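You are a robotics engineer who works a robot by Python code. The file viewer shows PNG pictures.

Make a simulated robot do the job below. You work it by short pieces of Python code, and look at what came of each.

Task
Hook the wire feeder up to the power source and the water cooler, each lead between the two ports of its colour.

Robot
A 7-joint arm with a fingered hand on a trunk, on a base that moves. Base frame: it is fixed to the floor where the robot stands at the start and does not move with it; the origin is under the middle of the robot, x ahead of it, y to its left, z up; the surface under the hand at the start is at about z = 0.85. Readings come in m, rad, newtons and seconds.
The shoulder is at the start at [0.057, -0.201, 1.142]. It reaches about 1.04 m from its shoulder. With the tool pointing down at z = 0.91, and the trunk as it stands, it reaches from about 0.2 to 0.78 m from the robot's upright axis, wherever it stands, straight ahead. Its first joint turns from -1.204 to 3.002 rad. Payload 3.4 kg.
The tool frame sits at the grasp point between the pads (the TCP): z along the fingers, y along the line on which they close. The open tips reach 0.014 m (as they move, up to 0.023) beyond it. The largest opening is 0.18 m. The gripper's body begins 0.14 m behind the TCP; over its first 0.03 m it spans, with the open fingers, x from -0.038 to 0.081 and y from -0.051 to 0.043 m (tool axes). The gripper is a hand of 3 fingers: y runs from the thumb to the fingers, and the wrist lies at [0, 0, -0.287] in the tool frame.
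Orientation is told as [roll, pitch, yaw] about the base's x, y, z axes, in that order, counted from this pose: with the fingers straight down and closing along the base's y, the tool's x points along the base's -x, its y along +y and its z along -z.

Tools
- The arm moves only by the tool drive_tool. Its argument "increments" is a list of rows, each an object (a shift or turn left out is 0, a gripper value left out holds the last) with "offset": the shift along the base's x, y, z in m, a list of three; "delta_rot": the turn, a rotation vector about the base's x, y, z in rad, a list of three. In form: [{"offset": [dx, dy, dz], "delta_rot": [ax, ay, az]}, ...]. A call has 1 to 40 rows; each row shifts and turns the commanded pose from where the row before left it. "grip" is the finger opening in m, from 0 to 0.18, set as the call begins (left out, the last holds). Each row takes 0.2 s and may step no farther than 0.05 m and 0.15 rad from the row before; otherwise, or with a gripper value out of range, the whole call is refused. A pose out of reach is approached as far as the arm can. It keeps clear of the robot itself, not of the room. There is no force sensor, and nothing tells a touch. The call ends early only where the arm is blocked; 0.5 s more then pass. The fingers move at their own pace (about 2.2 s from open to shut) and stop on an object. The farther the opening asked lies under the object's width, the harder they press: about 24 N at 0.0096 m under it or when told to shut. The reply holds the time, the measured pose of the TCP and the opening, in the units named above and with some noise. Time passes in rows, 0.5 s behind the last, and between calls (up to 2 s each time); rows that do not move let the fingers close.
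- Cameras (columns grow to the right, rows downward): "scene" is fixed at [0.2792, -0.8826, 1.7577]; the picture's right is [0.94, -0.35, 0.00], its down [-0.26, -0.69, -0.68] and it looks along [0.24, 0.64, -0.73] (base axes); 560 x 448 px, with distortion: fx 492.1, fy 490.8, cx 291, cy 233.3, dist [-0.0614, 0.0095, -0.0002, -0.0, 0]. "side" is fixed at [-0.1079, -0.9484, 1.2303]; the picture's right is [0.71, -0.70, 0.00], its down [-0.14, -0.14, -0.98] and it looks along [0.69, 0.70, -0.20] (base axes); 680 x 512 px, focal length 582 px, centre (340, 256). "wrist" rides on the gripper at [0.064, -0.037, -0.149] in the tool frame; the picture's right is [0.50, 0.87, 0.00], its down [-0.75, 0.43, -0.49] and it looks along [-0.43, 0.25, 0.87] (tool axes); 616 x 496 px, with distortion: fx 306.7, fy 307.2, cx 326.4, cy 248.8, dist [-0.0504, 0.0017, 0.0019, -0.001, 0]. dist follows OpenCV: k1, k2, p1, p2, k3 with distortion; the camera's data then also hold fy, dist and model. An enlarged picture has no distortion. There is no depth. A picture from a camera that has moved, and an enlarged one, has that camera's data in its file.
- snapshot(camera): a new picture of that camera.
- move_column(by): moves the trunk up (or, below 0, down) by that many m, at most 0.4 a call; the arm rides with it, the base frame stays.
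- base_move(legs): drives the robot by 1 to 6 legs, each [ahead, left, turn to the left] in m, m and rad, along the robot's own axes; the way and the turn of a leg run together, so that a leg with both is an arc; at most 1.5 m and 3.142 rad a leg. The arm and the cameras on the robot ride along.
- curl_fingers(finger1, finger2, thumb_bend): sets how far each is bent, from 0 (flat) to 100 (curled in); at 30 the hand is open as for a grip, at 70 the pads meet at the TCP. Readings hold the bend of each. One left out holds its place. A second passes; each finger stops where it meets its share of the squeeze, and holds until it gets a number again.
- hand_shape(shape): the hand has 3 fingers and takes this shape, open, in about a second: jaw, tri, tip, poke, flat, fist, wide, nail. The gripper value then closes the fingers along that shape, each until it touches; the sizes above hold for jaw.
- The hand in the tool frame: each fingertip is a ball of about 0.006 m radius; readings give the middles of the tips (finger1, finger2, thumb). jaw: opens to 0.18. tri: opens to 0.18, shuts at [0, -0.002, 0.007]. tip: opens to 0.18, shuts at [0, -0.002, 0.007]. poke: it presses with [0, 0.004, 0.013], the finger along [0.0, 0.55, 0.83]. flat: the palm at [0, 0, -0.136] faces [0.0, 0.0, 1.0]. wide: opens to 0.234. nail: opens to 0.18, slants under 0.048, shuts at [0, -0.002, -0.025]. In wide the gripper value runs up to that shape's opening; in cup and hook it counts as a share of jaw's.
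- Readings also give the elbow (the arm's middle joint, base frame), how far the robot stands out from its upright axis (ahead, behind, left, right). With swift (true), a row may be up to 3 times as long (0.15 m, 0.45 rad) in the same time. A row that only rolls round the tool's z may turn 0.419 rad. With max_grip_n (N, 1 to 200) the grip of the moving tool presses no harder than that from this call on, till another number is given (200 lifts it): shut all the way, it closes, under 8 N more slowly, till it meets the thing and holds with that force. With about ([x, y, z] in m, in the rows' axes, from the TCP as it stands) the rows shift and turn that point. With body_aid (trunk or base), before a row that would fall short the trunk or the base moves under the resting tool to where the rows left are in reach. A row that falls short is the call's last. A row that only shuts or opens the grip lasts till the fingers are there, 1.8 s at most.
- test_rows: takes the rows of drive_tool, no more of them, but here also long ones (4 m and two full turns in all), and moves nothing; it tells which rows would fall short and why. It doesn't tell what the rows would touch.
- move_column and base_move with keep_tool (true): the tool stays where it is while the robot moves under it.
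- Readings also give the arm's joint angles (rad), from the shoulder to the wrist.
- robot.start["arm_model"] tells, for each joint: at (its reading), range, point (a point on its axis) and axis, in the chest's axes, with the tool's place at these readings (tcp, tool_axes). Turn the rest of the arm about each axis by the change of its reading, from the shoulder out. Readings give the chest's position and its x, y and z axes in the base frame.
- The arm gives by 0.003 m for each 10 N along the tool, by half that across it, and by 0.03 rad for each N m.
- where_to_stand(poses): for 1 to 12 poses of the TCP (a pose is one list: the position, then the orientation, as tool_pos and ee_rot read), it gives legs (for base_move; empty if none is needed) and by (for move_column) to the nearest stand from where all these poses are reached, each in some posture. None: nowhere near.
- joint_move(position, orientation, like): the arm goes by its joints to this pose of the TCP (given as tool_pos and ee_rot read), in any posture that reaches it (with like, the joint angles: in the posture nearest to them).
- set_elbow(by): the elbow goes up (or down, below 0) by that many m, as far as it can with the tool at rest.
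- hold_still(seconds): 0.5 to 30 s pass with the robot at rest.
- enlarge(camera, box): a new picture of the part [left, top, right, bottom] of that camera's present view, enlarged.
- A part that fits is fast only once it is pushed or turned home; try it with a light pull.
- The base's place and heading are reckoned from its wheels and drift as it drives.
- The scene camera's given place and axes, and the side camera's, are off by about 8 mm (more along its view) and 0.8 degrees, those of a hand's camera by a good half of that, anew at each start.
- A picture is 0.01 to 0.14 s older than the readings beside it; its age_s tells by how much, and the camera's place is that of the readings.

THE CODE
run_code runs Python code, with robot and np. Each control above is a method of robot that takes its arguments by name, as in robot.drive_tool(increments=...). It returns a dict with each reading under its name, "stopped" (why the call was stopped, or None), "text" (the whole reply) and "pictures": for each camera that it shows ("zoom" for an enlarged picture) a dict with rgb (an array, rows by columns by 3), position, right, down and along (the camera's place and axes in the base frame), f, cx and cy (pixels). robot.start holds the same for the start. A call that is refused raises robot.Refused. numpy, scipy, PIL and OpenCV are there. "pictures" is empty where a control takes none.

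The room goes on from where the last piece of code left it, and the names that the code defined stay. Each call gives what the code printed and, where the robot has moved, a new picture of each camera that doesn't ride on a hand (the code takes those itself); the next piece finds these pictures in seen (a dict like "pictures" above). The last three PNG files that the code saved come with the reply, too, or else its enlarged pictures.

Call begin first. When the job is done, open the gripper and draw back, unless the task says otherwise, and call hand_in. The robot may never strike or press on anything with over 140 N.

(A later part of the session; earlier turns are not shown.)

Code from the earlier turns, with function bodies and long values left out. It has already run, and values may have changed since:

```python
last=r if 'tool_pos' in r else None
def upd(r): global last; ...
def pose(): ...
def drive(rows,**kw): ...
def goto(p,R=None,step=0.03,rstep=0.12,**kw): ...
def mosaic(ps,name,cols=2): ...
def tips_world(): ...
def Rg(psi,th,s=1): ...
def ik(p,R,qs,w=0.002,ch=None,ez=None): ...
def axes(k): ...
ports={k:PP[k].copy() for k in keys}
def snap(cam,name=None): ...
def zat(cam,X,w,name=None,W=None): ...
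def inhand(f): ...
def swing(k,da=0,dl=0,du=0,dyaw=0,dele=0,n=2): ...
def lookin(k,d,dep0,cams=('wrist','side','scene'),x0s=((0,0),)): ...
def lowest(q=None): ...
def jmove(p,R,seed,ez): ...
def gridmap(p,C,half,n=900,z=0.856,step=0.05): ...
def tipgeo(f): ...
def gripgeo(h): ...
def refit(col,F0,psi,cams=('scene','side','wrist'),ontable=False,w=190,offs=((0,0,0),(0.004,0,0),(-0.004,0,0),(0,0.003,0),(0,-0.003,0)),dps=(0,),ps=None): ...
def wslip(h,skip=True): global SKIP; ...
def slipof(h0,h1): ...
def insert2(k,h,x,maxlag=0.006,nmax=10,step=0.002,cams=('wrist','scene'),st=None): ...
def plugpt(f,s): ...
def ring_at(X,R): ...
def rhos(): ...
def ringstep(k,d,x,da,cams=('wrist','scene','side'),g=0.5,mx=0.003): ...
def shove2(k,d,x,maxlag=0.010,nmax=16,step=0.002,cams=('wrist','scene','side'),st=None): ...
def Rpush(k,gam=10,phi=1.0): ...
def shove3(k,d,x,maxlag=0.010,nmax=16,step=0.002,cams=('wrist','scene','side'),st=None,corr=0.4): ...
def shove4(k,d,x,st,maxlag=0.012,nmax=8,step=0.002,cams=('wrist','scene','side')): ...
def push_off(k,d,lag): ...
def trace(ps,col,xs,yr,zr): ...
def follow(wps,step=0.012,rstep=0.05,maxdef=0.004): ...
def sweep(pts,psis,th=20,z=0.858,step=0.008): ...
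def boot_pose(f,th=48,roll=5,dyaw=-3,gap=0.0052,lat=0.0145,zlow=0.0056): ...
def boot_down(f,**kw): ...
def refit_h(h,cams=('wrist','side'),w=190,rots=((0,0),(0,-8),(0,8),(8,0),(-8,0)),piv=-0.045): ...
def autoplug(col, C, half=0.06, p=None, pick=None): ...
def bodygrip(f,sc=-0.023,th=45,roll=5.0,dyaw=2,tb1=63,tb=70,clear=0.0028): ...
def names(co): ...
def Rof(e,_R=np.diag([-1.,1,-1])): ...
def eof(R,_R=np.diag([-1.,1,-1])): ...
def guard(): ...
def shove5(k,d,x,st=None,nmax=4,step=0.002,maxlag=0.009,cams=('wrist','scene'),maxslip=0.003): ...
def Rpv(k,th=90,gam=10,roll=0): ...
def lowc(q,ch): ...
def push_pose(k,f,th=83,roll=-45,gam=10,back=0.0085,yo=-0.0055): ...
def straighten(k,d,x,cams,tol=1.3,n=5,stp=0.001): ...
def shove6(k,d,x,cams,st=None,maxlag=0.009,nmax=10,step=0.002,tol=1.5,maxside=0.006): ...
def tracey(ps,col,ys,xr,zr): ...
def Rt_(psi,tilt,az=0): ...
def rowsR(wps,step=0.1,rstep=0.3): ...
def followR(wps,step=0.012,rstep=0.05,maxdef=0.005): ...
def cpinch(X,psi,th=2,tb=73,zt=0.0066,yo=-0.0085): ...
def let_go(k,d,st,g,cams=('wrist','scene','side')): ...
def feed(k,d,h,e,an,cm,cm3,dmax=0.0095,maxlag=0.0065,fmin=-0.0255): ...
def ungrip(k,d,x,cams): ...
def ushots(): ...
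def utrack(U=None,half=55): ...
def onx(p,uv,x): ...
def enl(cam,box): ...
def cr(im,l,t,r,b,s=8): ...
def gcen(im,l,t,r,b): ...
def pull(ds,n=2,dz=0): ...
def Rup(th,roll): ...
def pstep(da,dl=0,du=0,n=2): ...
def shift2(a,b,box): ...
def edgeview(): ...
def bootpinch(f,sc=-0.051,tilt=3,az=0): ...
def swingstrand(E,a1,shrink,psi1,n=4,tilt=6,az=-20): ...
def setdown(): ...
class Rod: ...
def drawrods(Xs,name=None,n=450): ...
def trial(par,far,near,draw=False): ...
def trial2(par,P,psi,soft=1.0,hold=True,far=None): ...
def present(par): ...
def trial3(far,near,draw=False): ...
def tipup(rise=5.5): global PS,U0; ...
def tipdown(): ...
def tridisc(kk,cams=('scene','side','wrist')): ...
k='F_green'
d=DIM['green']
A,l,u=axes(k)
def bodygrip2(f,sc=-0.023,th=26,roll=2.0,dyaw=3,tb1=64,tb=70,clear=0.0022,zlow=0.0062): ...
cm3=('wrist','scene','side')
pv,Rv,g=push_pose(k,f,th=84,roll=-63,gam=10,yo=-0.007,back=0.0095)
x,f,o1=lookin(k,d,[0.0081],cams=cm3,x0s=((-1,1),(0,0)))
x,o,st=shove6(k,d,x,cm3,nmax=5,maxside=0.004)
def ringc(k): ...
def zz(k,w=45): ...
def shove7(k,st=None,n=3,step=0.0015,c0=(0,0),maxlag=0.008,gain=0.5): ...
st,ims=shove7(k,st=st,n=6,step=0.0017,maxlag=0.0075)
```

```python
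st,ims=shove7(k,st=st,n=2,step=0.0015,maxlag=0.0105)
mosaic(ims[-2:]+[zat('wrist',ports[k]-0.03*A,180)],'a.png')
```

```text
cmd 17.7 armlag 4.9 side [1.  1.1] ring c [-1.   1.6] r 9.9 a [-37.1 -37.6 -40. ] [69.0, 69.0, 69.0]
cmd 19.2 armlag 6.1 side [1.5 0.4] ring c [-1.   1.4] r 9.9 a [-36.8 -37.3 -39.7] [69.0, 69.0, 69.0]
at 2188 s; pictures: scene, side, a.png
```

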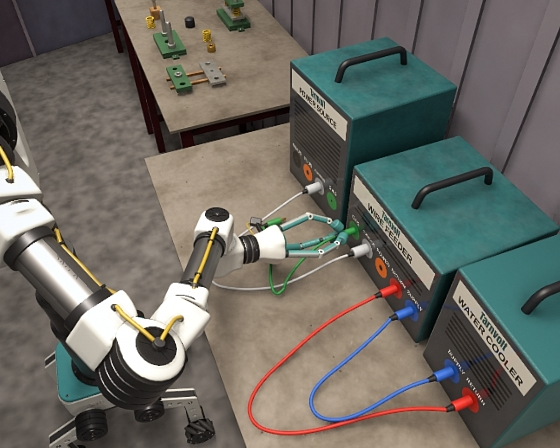

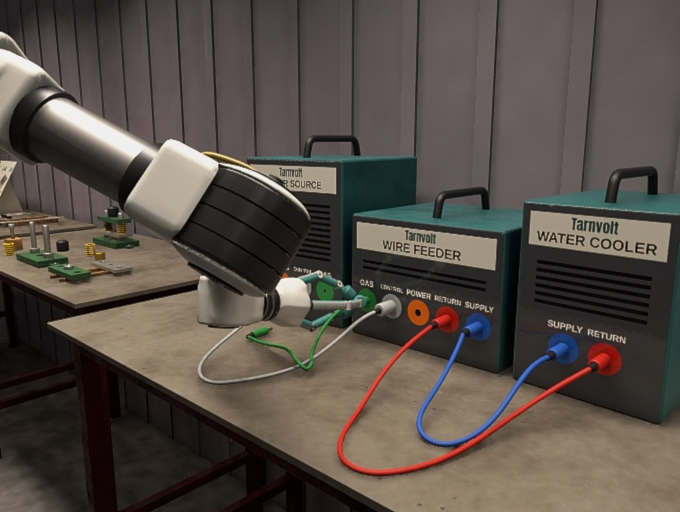

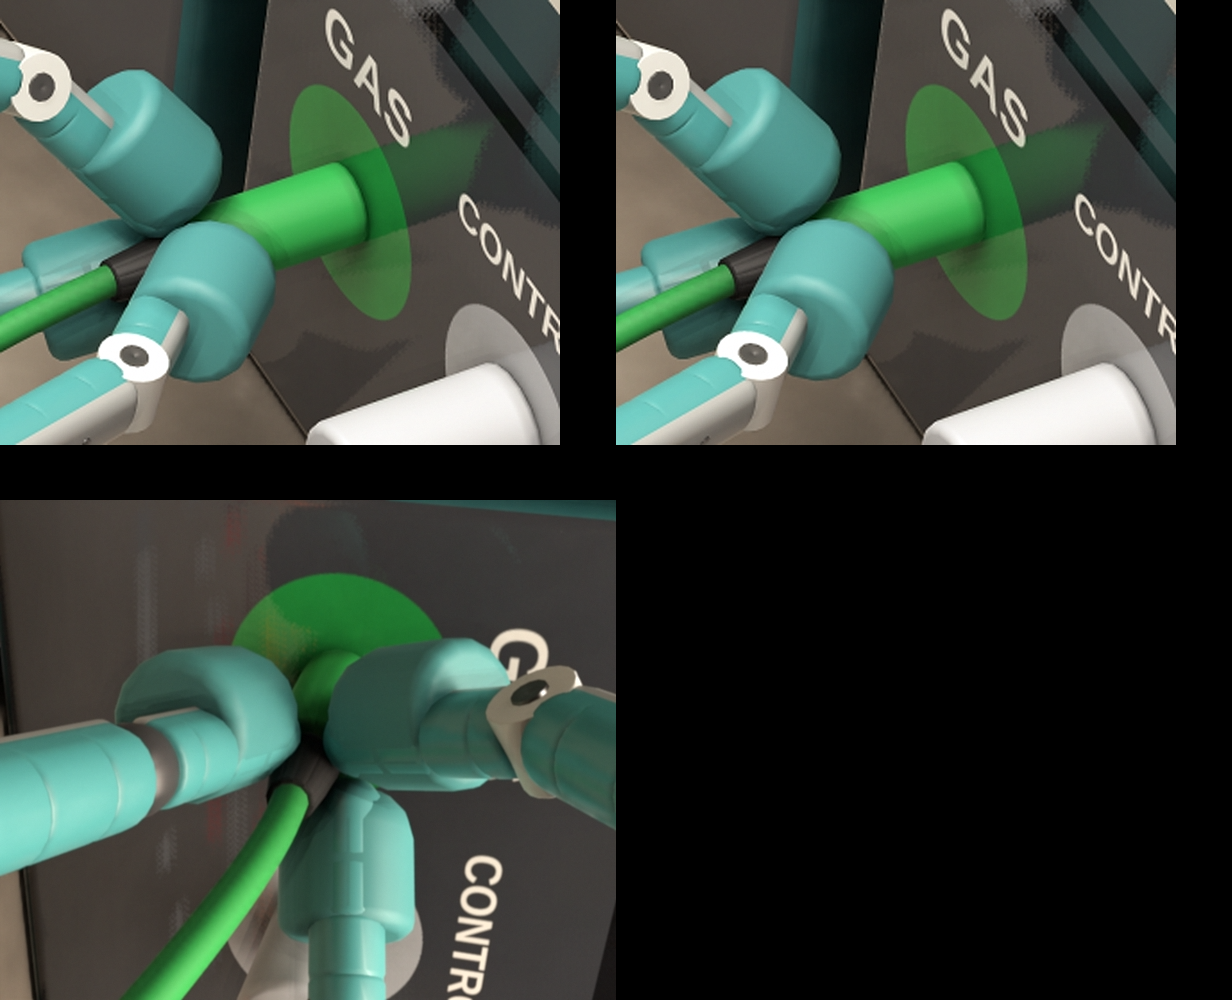

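```python
st,ims=shove7(k,st=st,n=1,step=0.0012,maxlag=0.0105)
x,o=let_go(k,d,st,g)
mosaic([zz(k),zat('side',ports[k]-0.02*A,70),snap('wrist')],'a.png')
```

```text
cmd 20.4 armlag 7.2 side [ 2.  -0.3] ring c [-1.1  0.4] r 9.9 a [-36.7 -37.2 -39.6] [69.0, 69.0, 69.0]
no disc
depth 12.6 of 15.5 yaw -0.7 el 1.0 off -0.1 -0.1 score 171 tips [[-60.5, 59.8, 96.6], [-65.1, 18.1, 77.2], [-68.4, 57.2, 50.4]]
unit shift [ 0.  -0.1  0.1]
at 2195 s; pictures: scene, side, a.png
```

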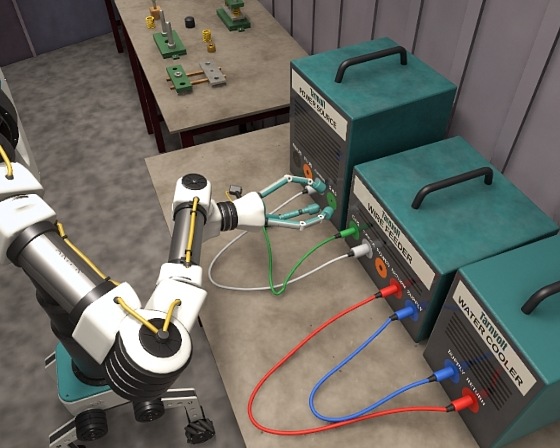

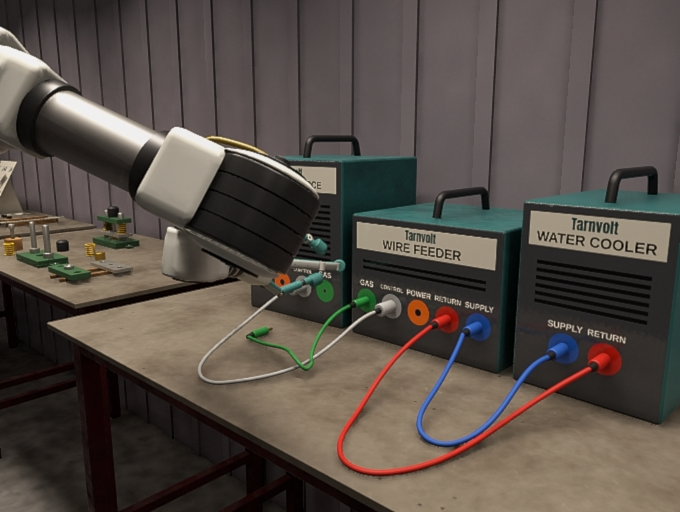

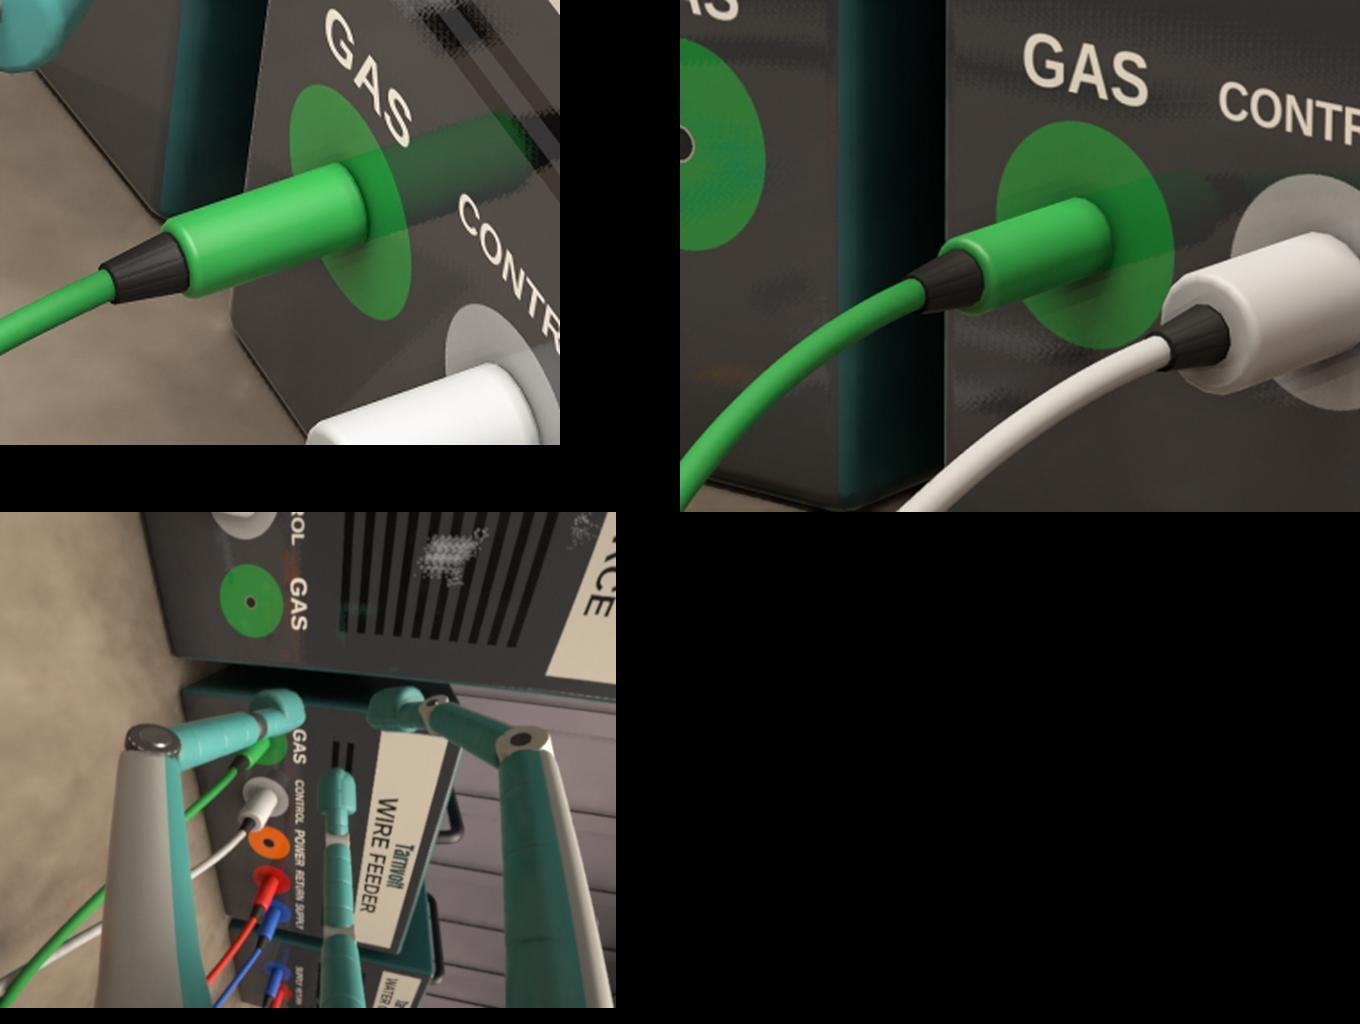

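```python
x,f,o=lookin(k,d,[0.0145,0.0155],cams=('scene','side'))
goto([0.55,-0.17,1.06],step=0.03)
jmove([0.52,-0.16,1.06],Rg(14,28),[0.7,1.0,-0.7,2.3,0.9,-1.6,2.3],1.17)
upd(robot.curl_fingers(finger1=70,finger2=70,thumb_bend=57.5))
goto([0.50,-0.15,0.96],Rg(14,28),step=0.02)
W=snap('wrist');out=autoplug('green',[0.53,-0.11,0],half=0.05,p=W)
mosaic([gridmap(W,[0.53,-0.16],0.13,n=650,z=0.858),zat('side',[0.53,-0.14,0.88],170),W],'a.png');print(last['joint angles'])
```

```text
depth 15.1 of 15.5 yaw -1.5 el 1.4 off -0.1 -0.4 score 154 tips [[-60.5, 59.8, 96.6], [-65.1, 18.1, 77.2], [-68.4, 57.2, 50.4]]
at [ 0.5526 -0.1726  1.0545] err [ 0.0026 -0.0026 -0.0055] rot err 0.004 open 0.031
jmove to [ 0.93  0.91 -0.93  2.45  0.95 -1.69  2.6 ] ik 0.0000 clear table 0.145 faces 0.115
[0.5207, -0.1606, 1.0604] [0.911, 0.902, -0.908, 2.461, 0.941, -1.712, 2.601] [0.2389, -0.4861, 1.1664]
at [ 0.5005 -0.149   0.9618] err [0.0005 0.001  0.0018] rot err 0.010 open 0.0252
blob [ 0.5316 -0.0633  0.8584] axis -175 area 151 [ 7. 21.]
[0.693, 0.909, -1.028, 2.443, 0.651, -1.566, 2.595]
at 2203 s; pictures: scene, side, a.png
```

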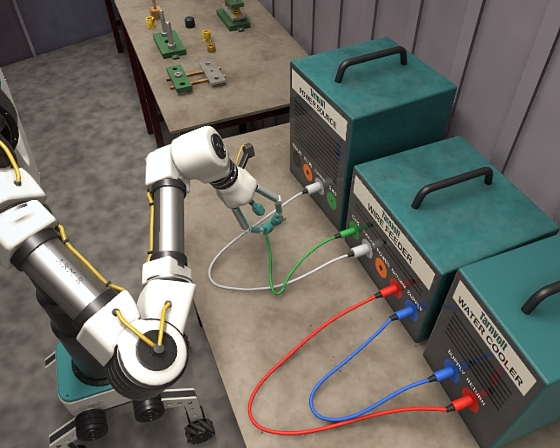

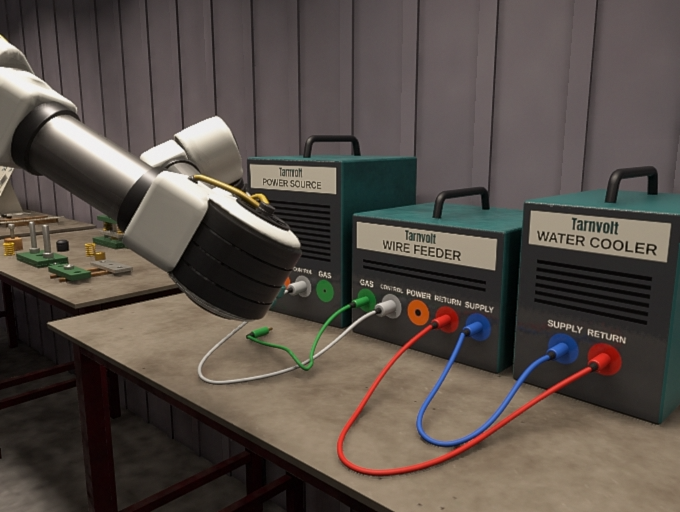

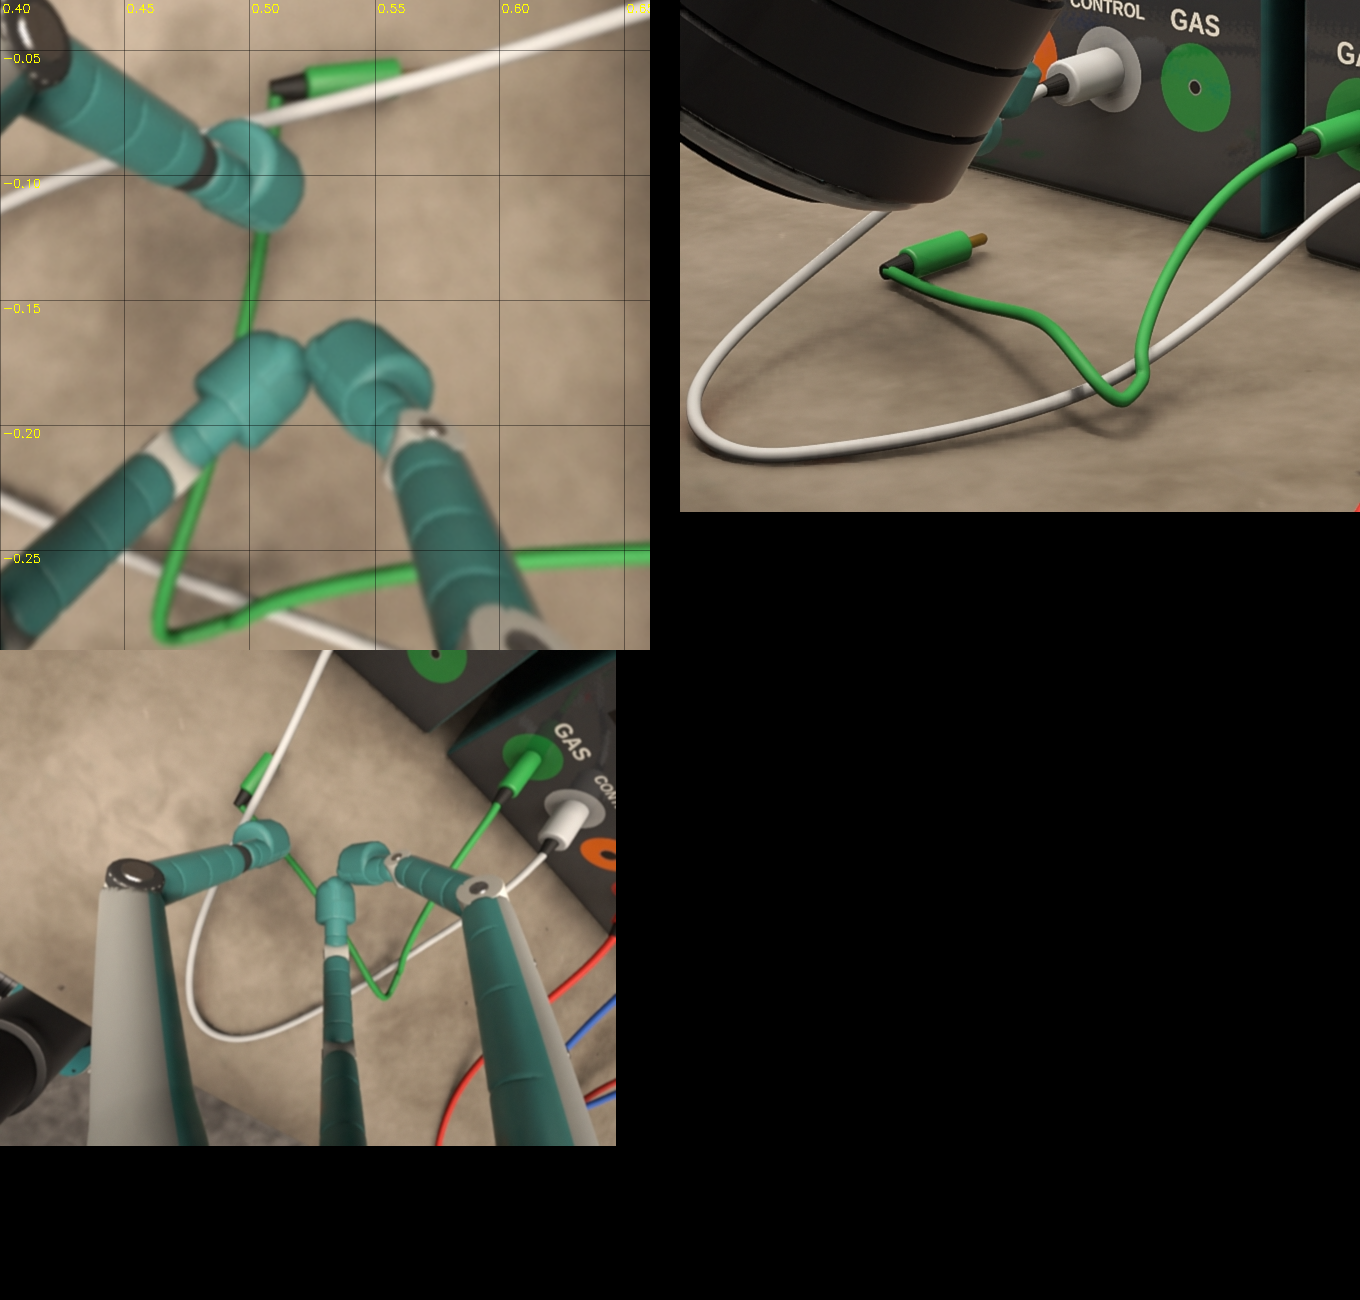

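```python
seed=np.array([0.7,0.9,-1.0,2.4,0.65-np.pi,1.57,-0.5])
for p_,R_ in (([0.505,-0.13,0.865],Rg(82,5)),([0.50,-0.20,0.865],Rg(82,5)),([0.51,-0.13,0.865],Rg(80,26)),([0.56,-0.13,0.91],Rg(40,26)),([0.645,-0.12,0.933],Rg(7,26))):
    for ez in (1.08,1.16):
        q_,e_,_=ik(np.array(p_),R_,seed,ez=ez);print(p_,ez,q_.round(2),'%.4f'%e_,lowest(q_))
```

```text
[0.505, -0.13, 0.865] 1.08 [ 0.74  0.61 -0.76  1.66 -2.17  1.75 -2.3 ] 0.0000 {'elbow': 0.135, 'wrist': 0.23, 'fore': 0.241}
[0.505, -0.13, 0.865] 1.16 [ 1.03  0.73 -1.21  1.64 -1.92  1.5  -2.17] 0.0001 {'elbow': 0.214, 'wrist': 0.23, 'fore': 0.242}
[0.5, -0.2, 0.865] 1.08 [ 0.64  0.71 -0.63  1.69 -2.15  1.76 -2.43] 0.0001 {'elbow': 0.135, 'wrist': 0.23, 'fore': 0.241}
[0.5, -0.2, 0.865] 1.16 [ 0.94  0.87 -1.09  1.66 -1.91  1.51 -2.31] 0.0001 {'elbow': 0.214, 'wrist': 0.23, 'fore': 0.241}
[0.51, -0.13, 0.865] 1.08 [ 0.58  0.77 -0.66  1.65 -1.87  1.39 -2.46] 0.0001 {'elbow': 0.134, 'wrist': 0.202, 'fore': 0.195}
[0.51, -0.13, 0.865] 1.16 [ 0.9   0.93 -1.17  1.64 -1.64  1.12 -2.41] 0.0001 {'elbow': 0.214, 'wrist': 0.202, 'fore': 0.196}
[0.56, -0.13, 0.91] 1.08 [ 0.61  0.74 -0.61  1.82 -2.17  1.41 -1.62] 0.0000 {'elbow': 0.135, 'wrist': 0.247, 'fore': 0.261}
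[0.56, -0.13, 0.91] 1.16 [ 0.91  0.89 -1.05  1.8  -2.01  1.18 -1.48] 0.0000 {'elbow': 0.214, 'wrist': 0.247, 'fore': 0.265}
[0.645, -0.12, 0.933] 1.08 [ 0.78  0.52 -0.65  1.67 -2.5   1.59 -1.07] 0.0000 {'elbow': 0.135, 'wrist': 0.27, 'fore': 0.299}
[0.645, -0.12, 0.933] 1.16 [ 1.04  0.66 -1.06  1.64 -2.28  1.4  -0.86] 0.0000 {'elbow': 0.214, 'wrist': 0.27, 'fore': 0.304}
at 2203 s; pictures: none, as the robot has not moved
```

```python
upd(robot.curl_fingers(finger1=70,finger2=70,thumb_bend=61))
goto([0.51,-0.15,0.945],Rg(82,5),step=0.02,rstep=0.12);print(last['joint angles'],lowest())
W=snap('wrist');pw=zat('wrist',[0.50,-0.13,0.87],400);pd_=zat('side',[0.50,-0.15,0.87],150);ps_=zat('scene',[0.50,-0.15,0.87],110)
tr=tracey([pw,pd_],'green',np.arange(-0.08,-0.25,-0.02),(0.44,0.54),(0.852,0.90))
mosaic([gridmap(W,[0.51,-0.14],0.13,n=650,z=0.862),pd_,ps_,W],'a.png')
```

```text
at [ 0.5102 -0.1492  0.9435] err [ 0.0002  0.0008 -0.0015] rot err 0.005 open 0.0164
[1.037, 0.796, -1.134, 2.089, 1.272, -1.691, 1.314] {'elbow': 0.224, 'wrist': 0.311, 'fore': 0.327}
[ 0.505 -0.08   0.862] h 11.2 -0.06
[ 0.504 -0.1    0.877] h 26.2 0.88
[ 0.5    -0.12    0.8835] h 32.7 1.14
[ 0.4955 -0.14    0.892 ] h 41.2 1.07
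[ 0.495 -0.16   0.87 ] h 19.2 0.59
[ 0.489 -0.18   0.875] h 24.2 0.64
[ 0.4825 -0.2     0.88  ] h 29.2 0.64
[ 0.4755 -0.22    0.885 ] h 34.2 0.66
[ 0.4685 -0.24    0.8865] h 35.7 0.65
at 2207 s; pictures: scene, side, a.png
```

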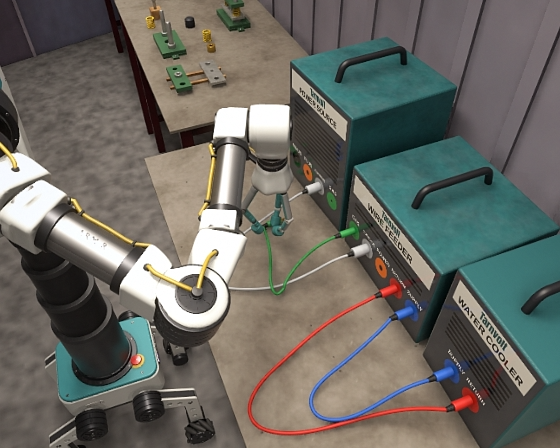

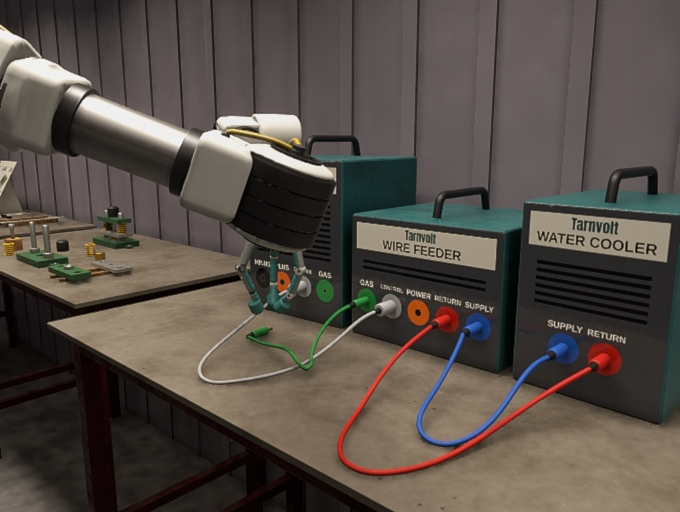

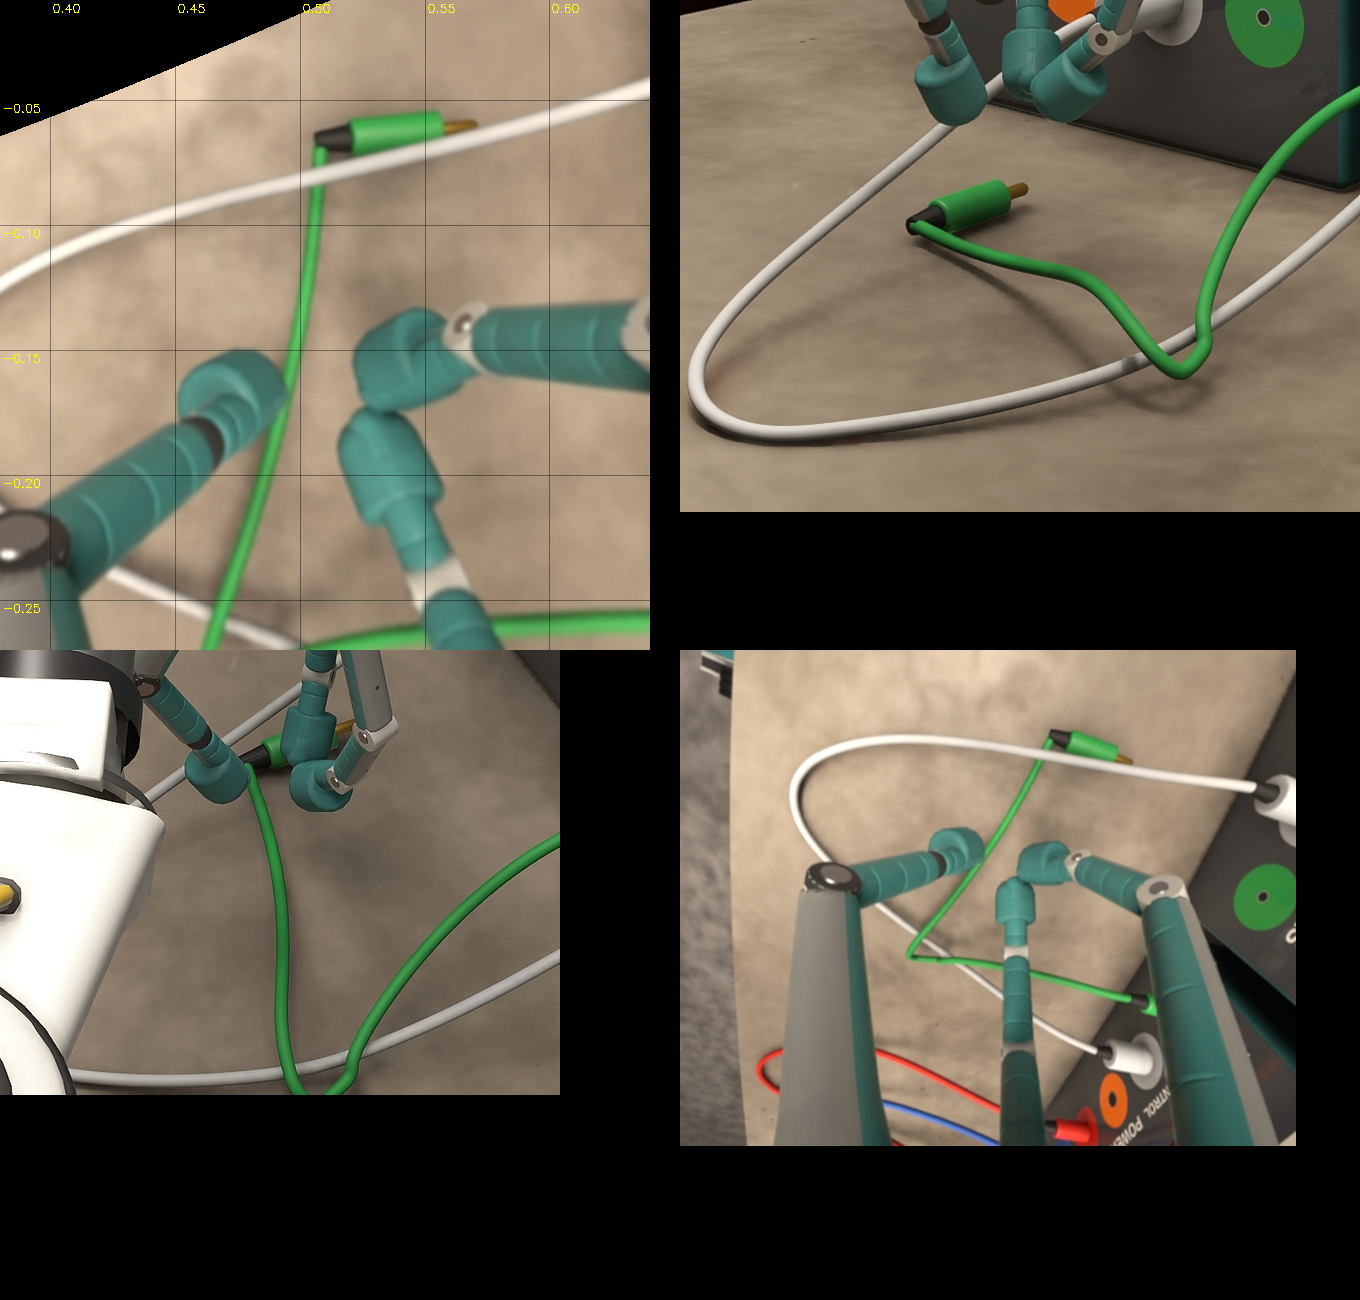

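```python
ims=cpinch([0.5012,-0.125],84,th=0,zt=0.0130)
drive([{'offset':[0.0003,-0.008,0]}]*5)
W=snap('wrist')
mosaic([ims[1],gridmap(W,[0.51,-0.14],0.12,n=600,z=0.86),zat('side',[0.50,-0.18,0.87],170)],'a.png');print(last['fingertips'],last['bend'])
```

```text
at [ 0.5085 -0.1272  0.9015] err [-0.0012 -0.0013  0.0022] rot err 0.009 open 0.0164
settled 1 err mm [ 0.1 -0.6  0.2] rot [-0.006 -0.001 -0.002]
[[0.5143, -0.1201, 0.0133], [0.5119, -0.132, 0.0133], [0.4829, -0.1226, 0.0125]]
[[0.0055, 0.0072, 0.0079], [-0.0063, 0.0069, 0.0082], [0.0004, -0.0075, 0.0064]] [69.0, 69.0, 69.0] [[0.5172, -0.1207, 0.0133], [0.5157, -0.1324, 0.0129], [0.5021, -0.1243, 0.0148]]
[[0.0055, 0.0072, 0.0079], [-0.0063, 0.0069, 0.0082], [0.0004, -0.0075, 0.0064]] [69.0, 69.0, 70.0]
[[0.0055, 0.0072, 0.0079], [-0.0063, 0.0069, 0.0082], [0.0004, -0.0075, 0.0064]] [69.0, 69.0, 70.0]
at 2217 s; pictures: scene, side, a.png
```

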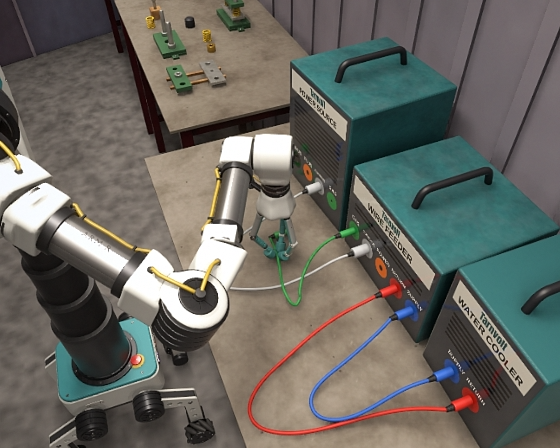

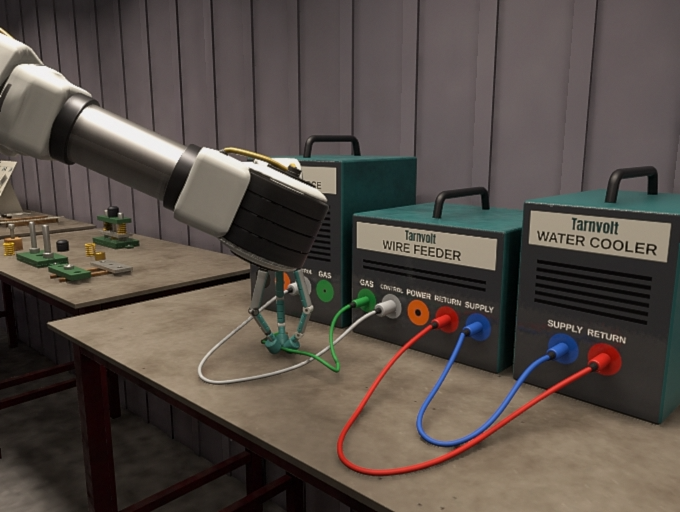

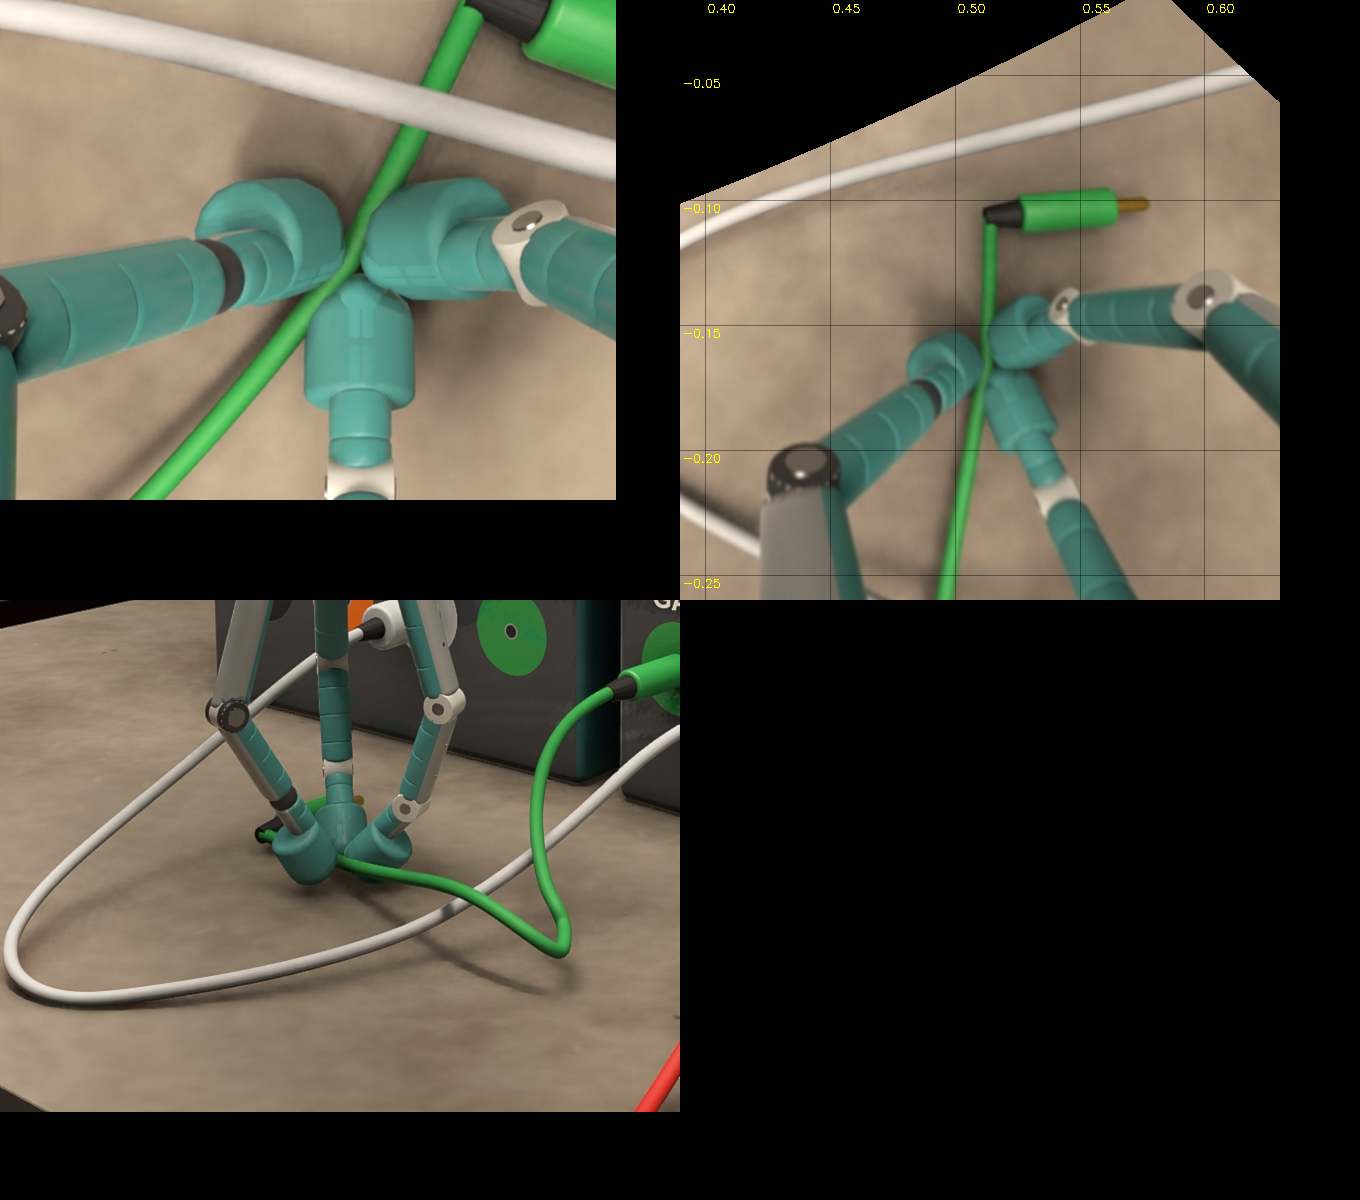

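```python
drive([{'offset':[0,0,0.006]}]*6)
i0=zat('side',[0.52,-0.15,0.88],150)
drive([{'offset':[-0.008,-0.002,0]}]*7)
W=snap('wrist')
mosaic([i0,gridmap(W,[0.49,-0.14],0.12,n=600,z=0.86),zat('side',[0.50,-0.18,0.87],170)],'a.png');print(last['fingertips'],last['bend'],last['tool_pos'])
```

```text
[[0.0055, 0.0072, 0.0079], [-0.0063, 0.0069, 0.0082], [-0.0004, -0.0074, 0.0069]] [69.0, 69.0, 70.0] [0.4565, -0.18, 0.9089]
at 2221 s; pictures: scene, side, a.png
```

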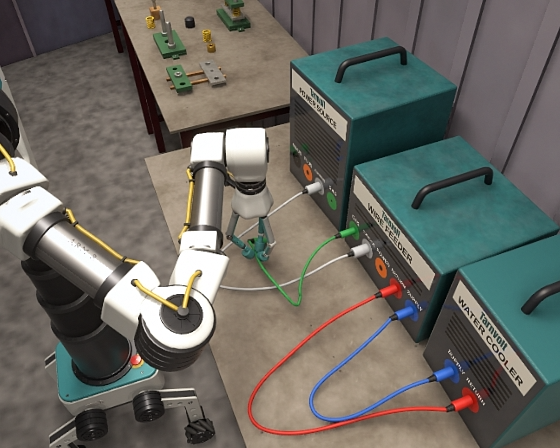

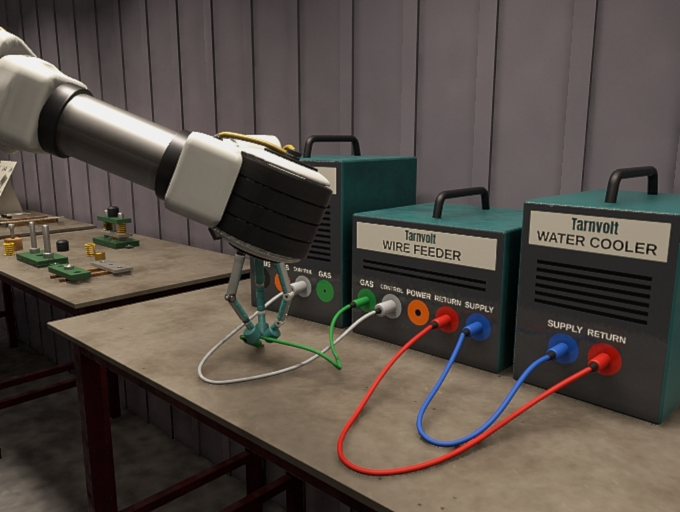

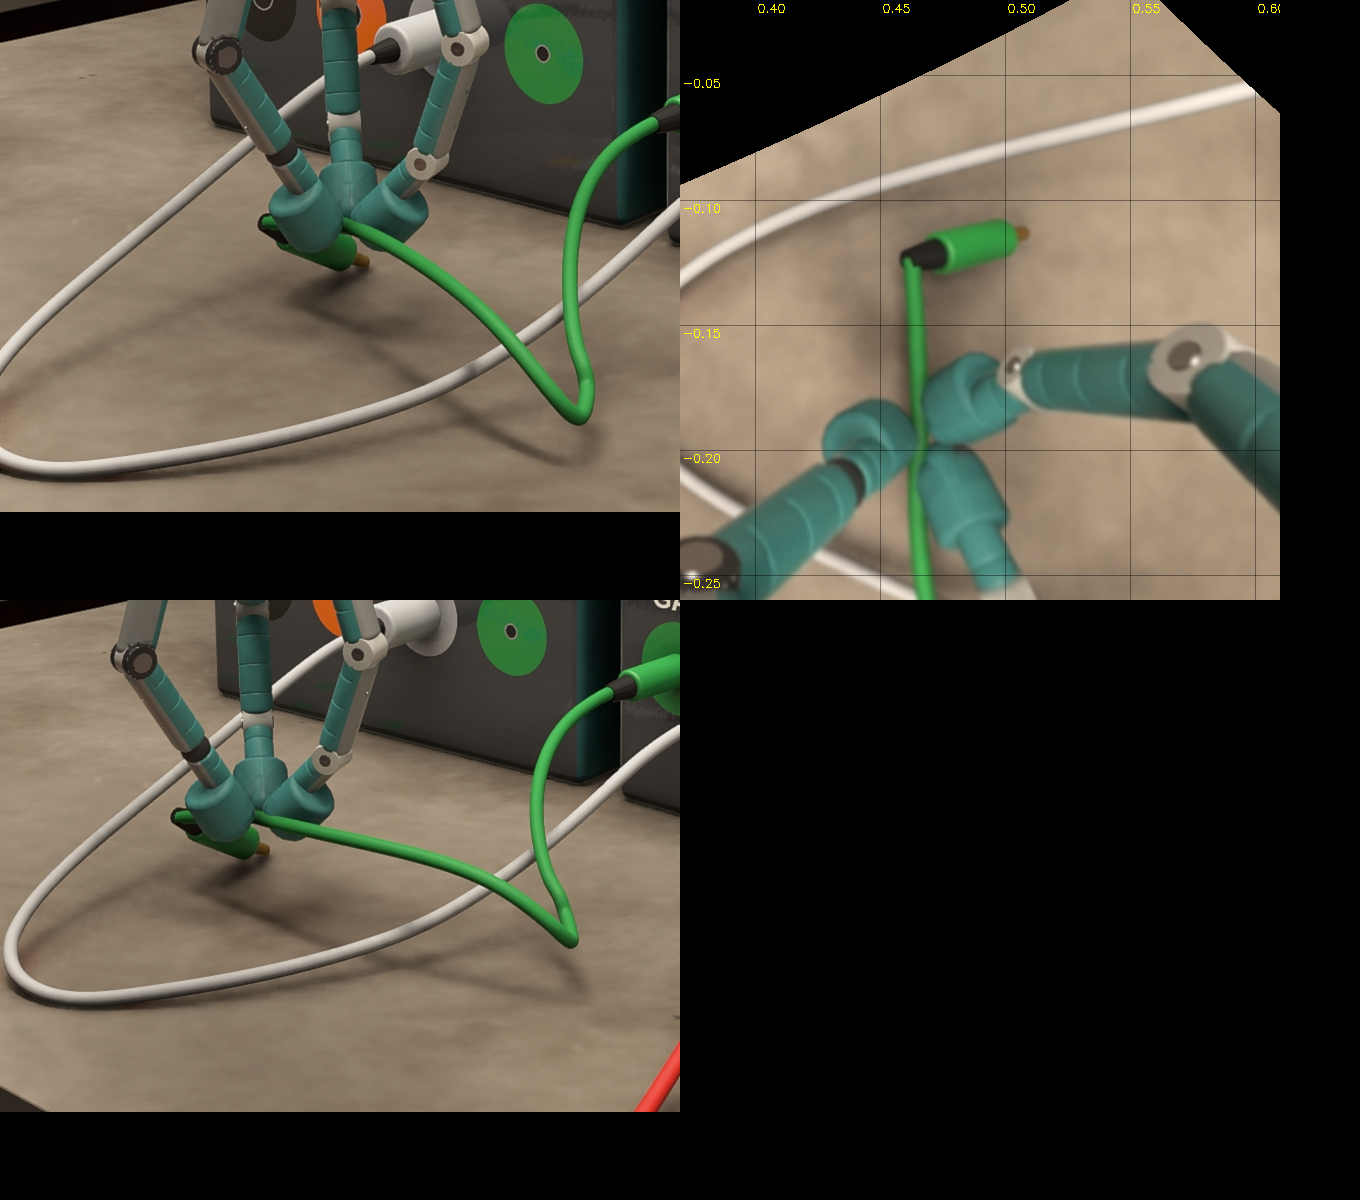

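```python
drive([{'offset':[0.003,-0.018,0]},{'offset':[0.008,-0.015,0]},{'offset':[0.012,-0.008,0]},{'offset':[0.012,-0.002,0]}])
W=snap('wrist')
mosaic([gridmap(W,[0.49,-0.17],0.12,n=600,z=0.86),zat('side',[0.50,-0.2,0.87],170)],'a.png');print(last['fingertips'],last['bend'],last['tool_pos'])
```

```text
[[0.0055, 0.0072, 0.0079], [-0.0063, 0.0069, 0.0082], [-0.0004, -0.0074, 0.0069]] [69.0, 69.0, 70.0] [0.4917, -0.2231, 0.909]
at 2222 s; pictures: scene, side, a.png
```

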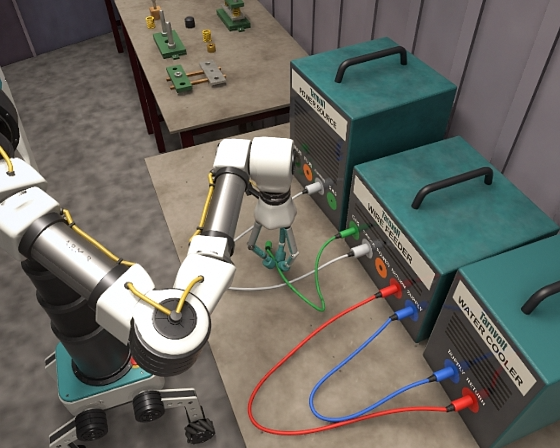

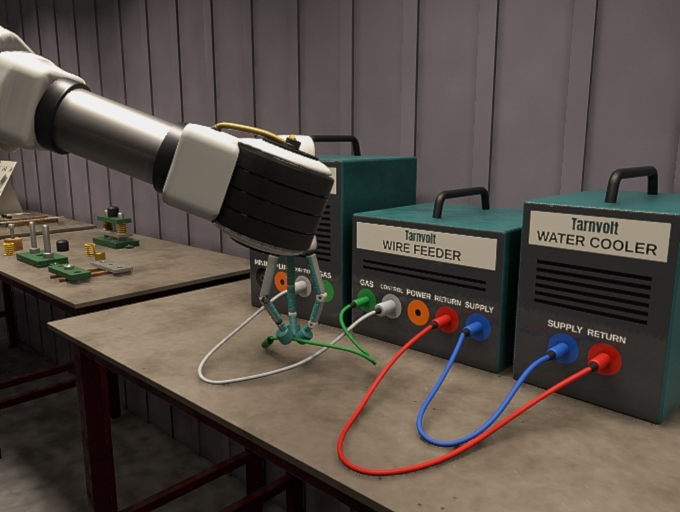

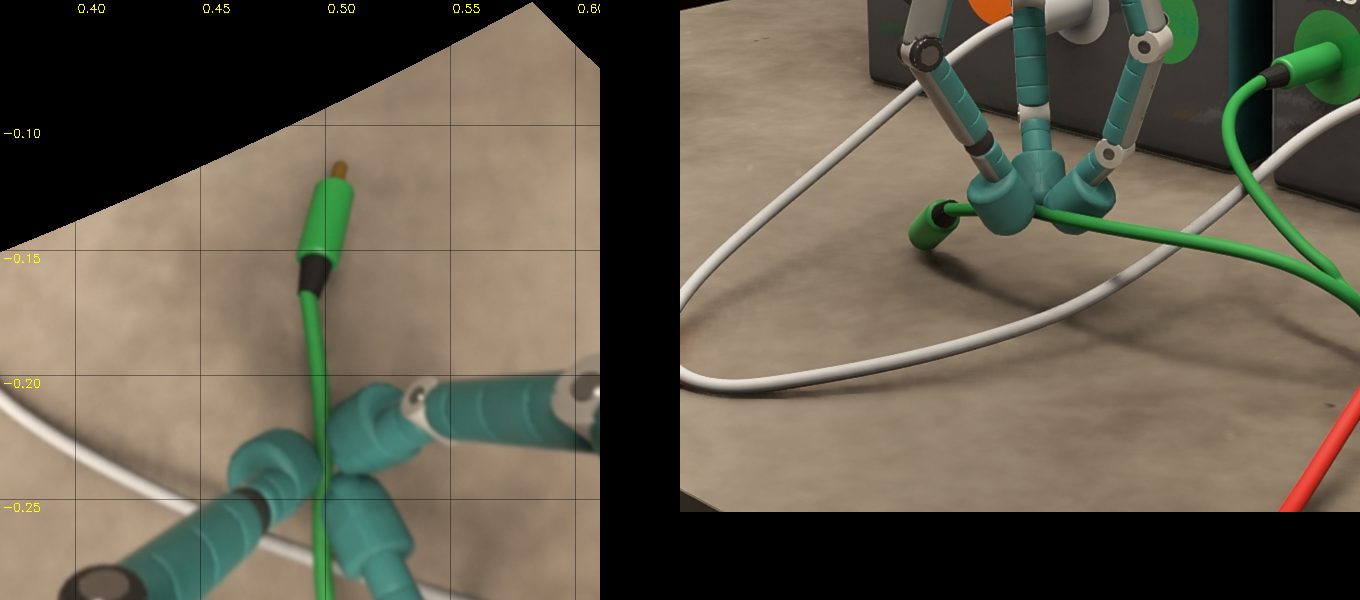

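```python
drive([{'offset':[0.012,0.0,0]}]+[{'offset':[0,0.0008,-0.0055]}]*6)
i0=gridmap(snap('wrist'),[0.49,-0.17],0.12,n=600,z=0.86)
upd(robot.curl_fingers(thumb_bend=66));upd(robot.curl_fingers(thumb_bend=60))
drive([{'offset':[0.002,0,0]}]+[{'offset':[0.001,0,0.008]}]*2+[{'offset':[0,0.008,0.01]}]*4)
upd(robot.hold_still(seconds=1.0))
W=snap('wrist')
mosaic([i0,gridmap(W,[0.49,-0.17],0.12,n=600,z=0.86),zat('side',[0.50,-0.2,0.87],190)],'a.png');print(last['fingertips'],last['bend'],last['tool_pos'])
```

```text
[[0.0056, 0.004, 0.0079], [-0.0052, 0.0027, 0.0069], [0.0002, -0.0282, 0.0078]] [70.0, 70.0, 60.0] [0.5073, -0.1851, 0.9318]
at 2229 s; pictures: scene, side, a.png
```

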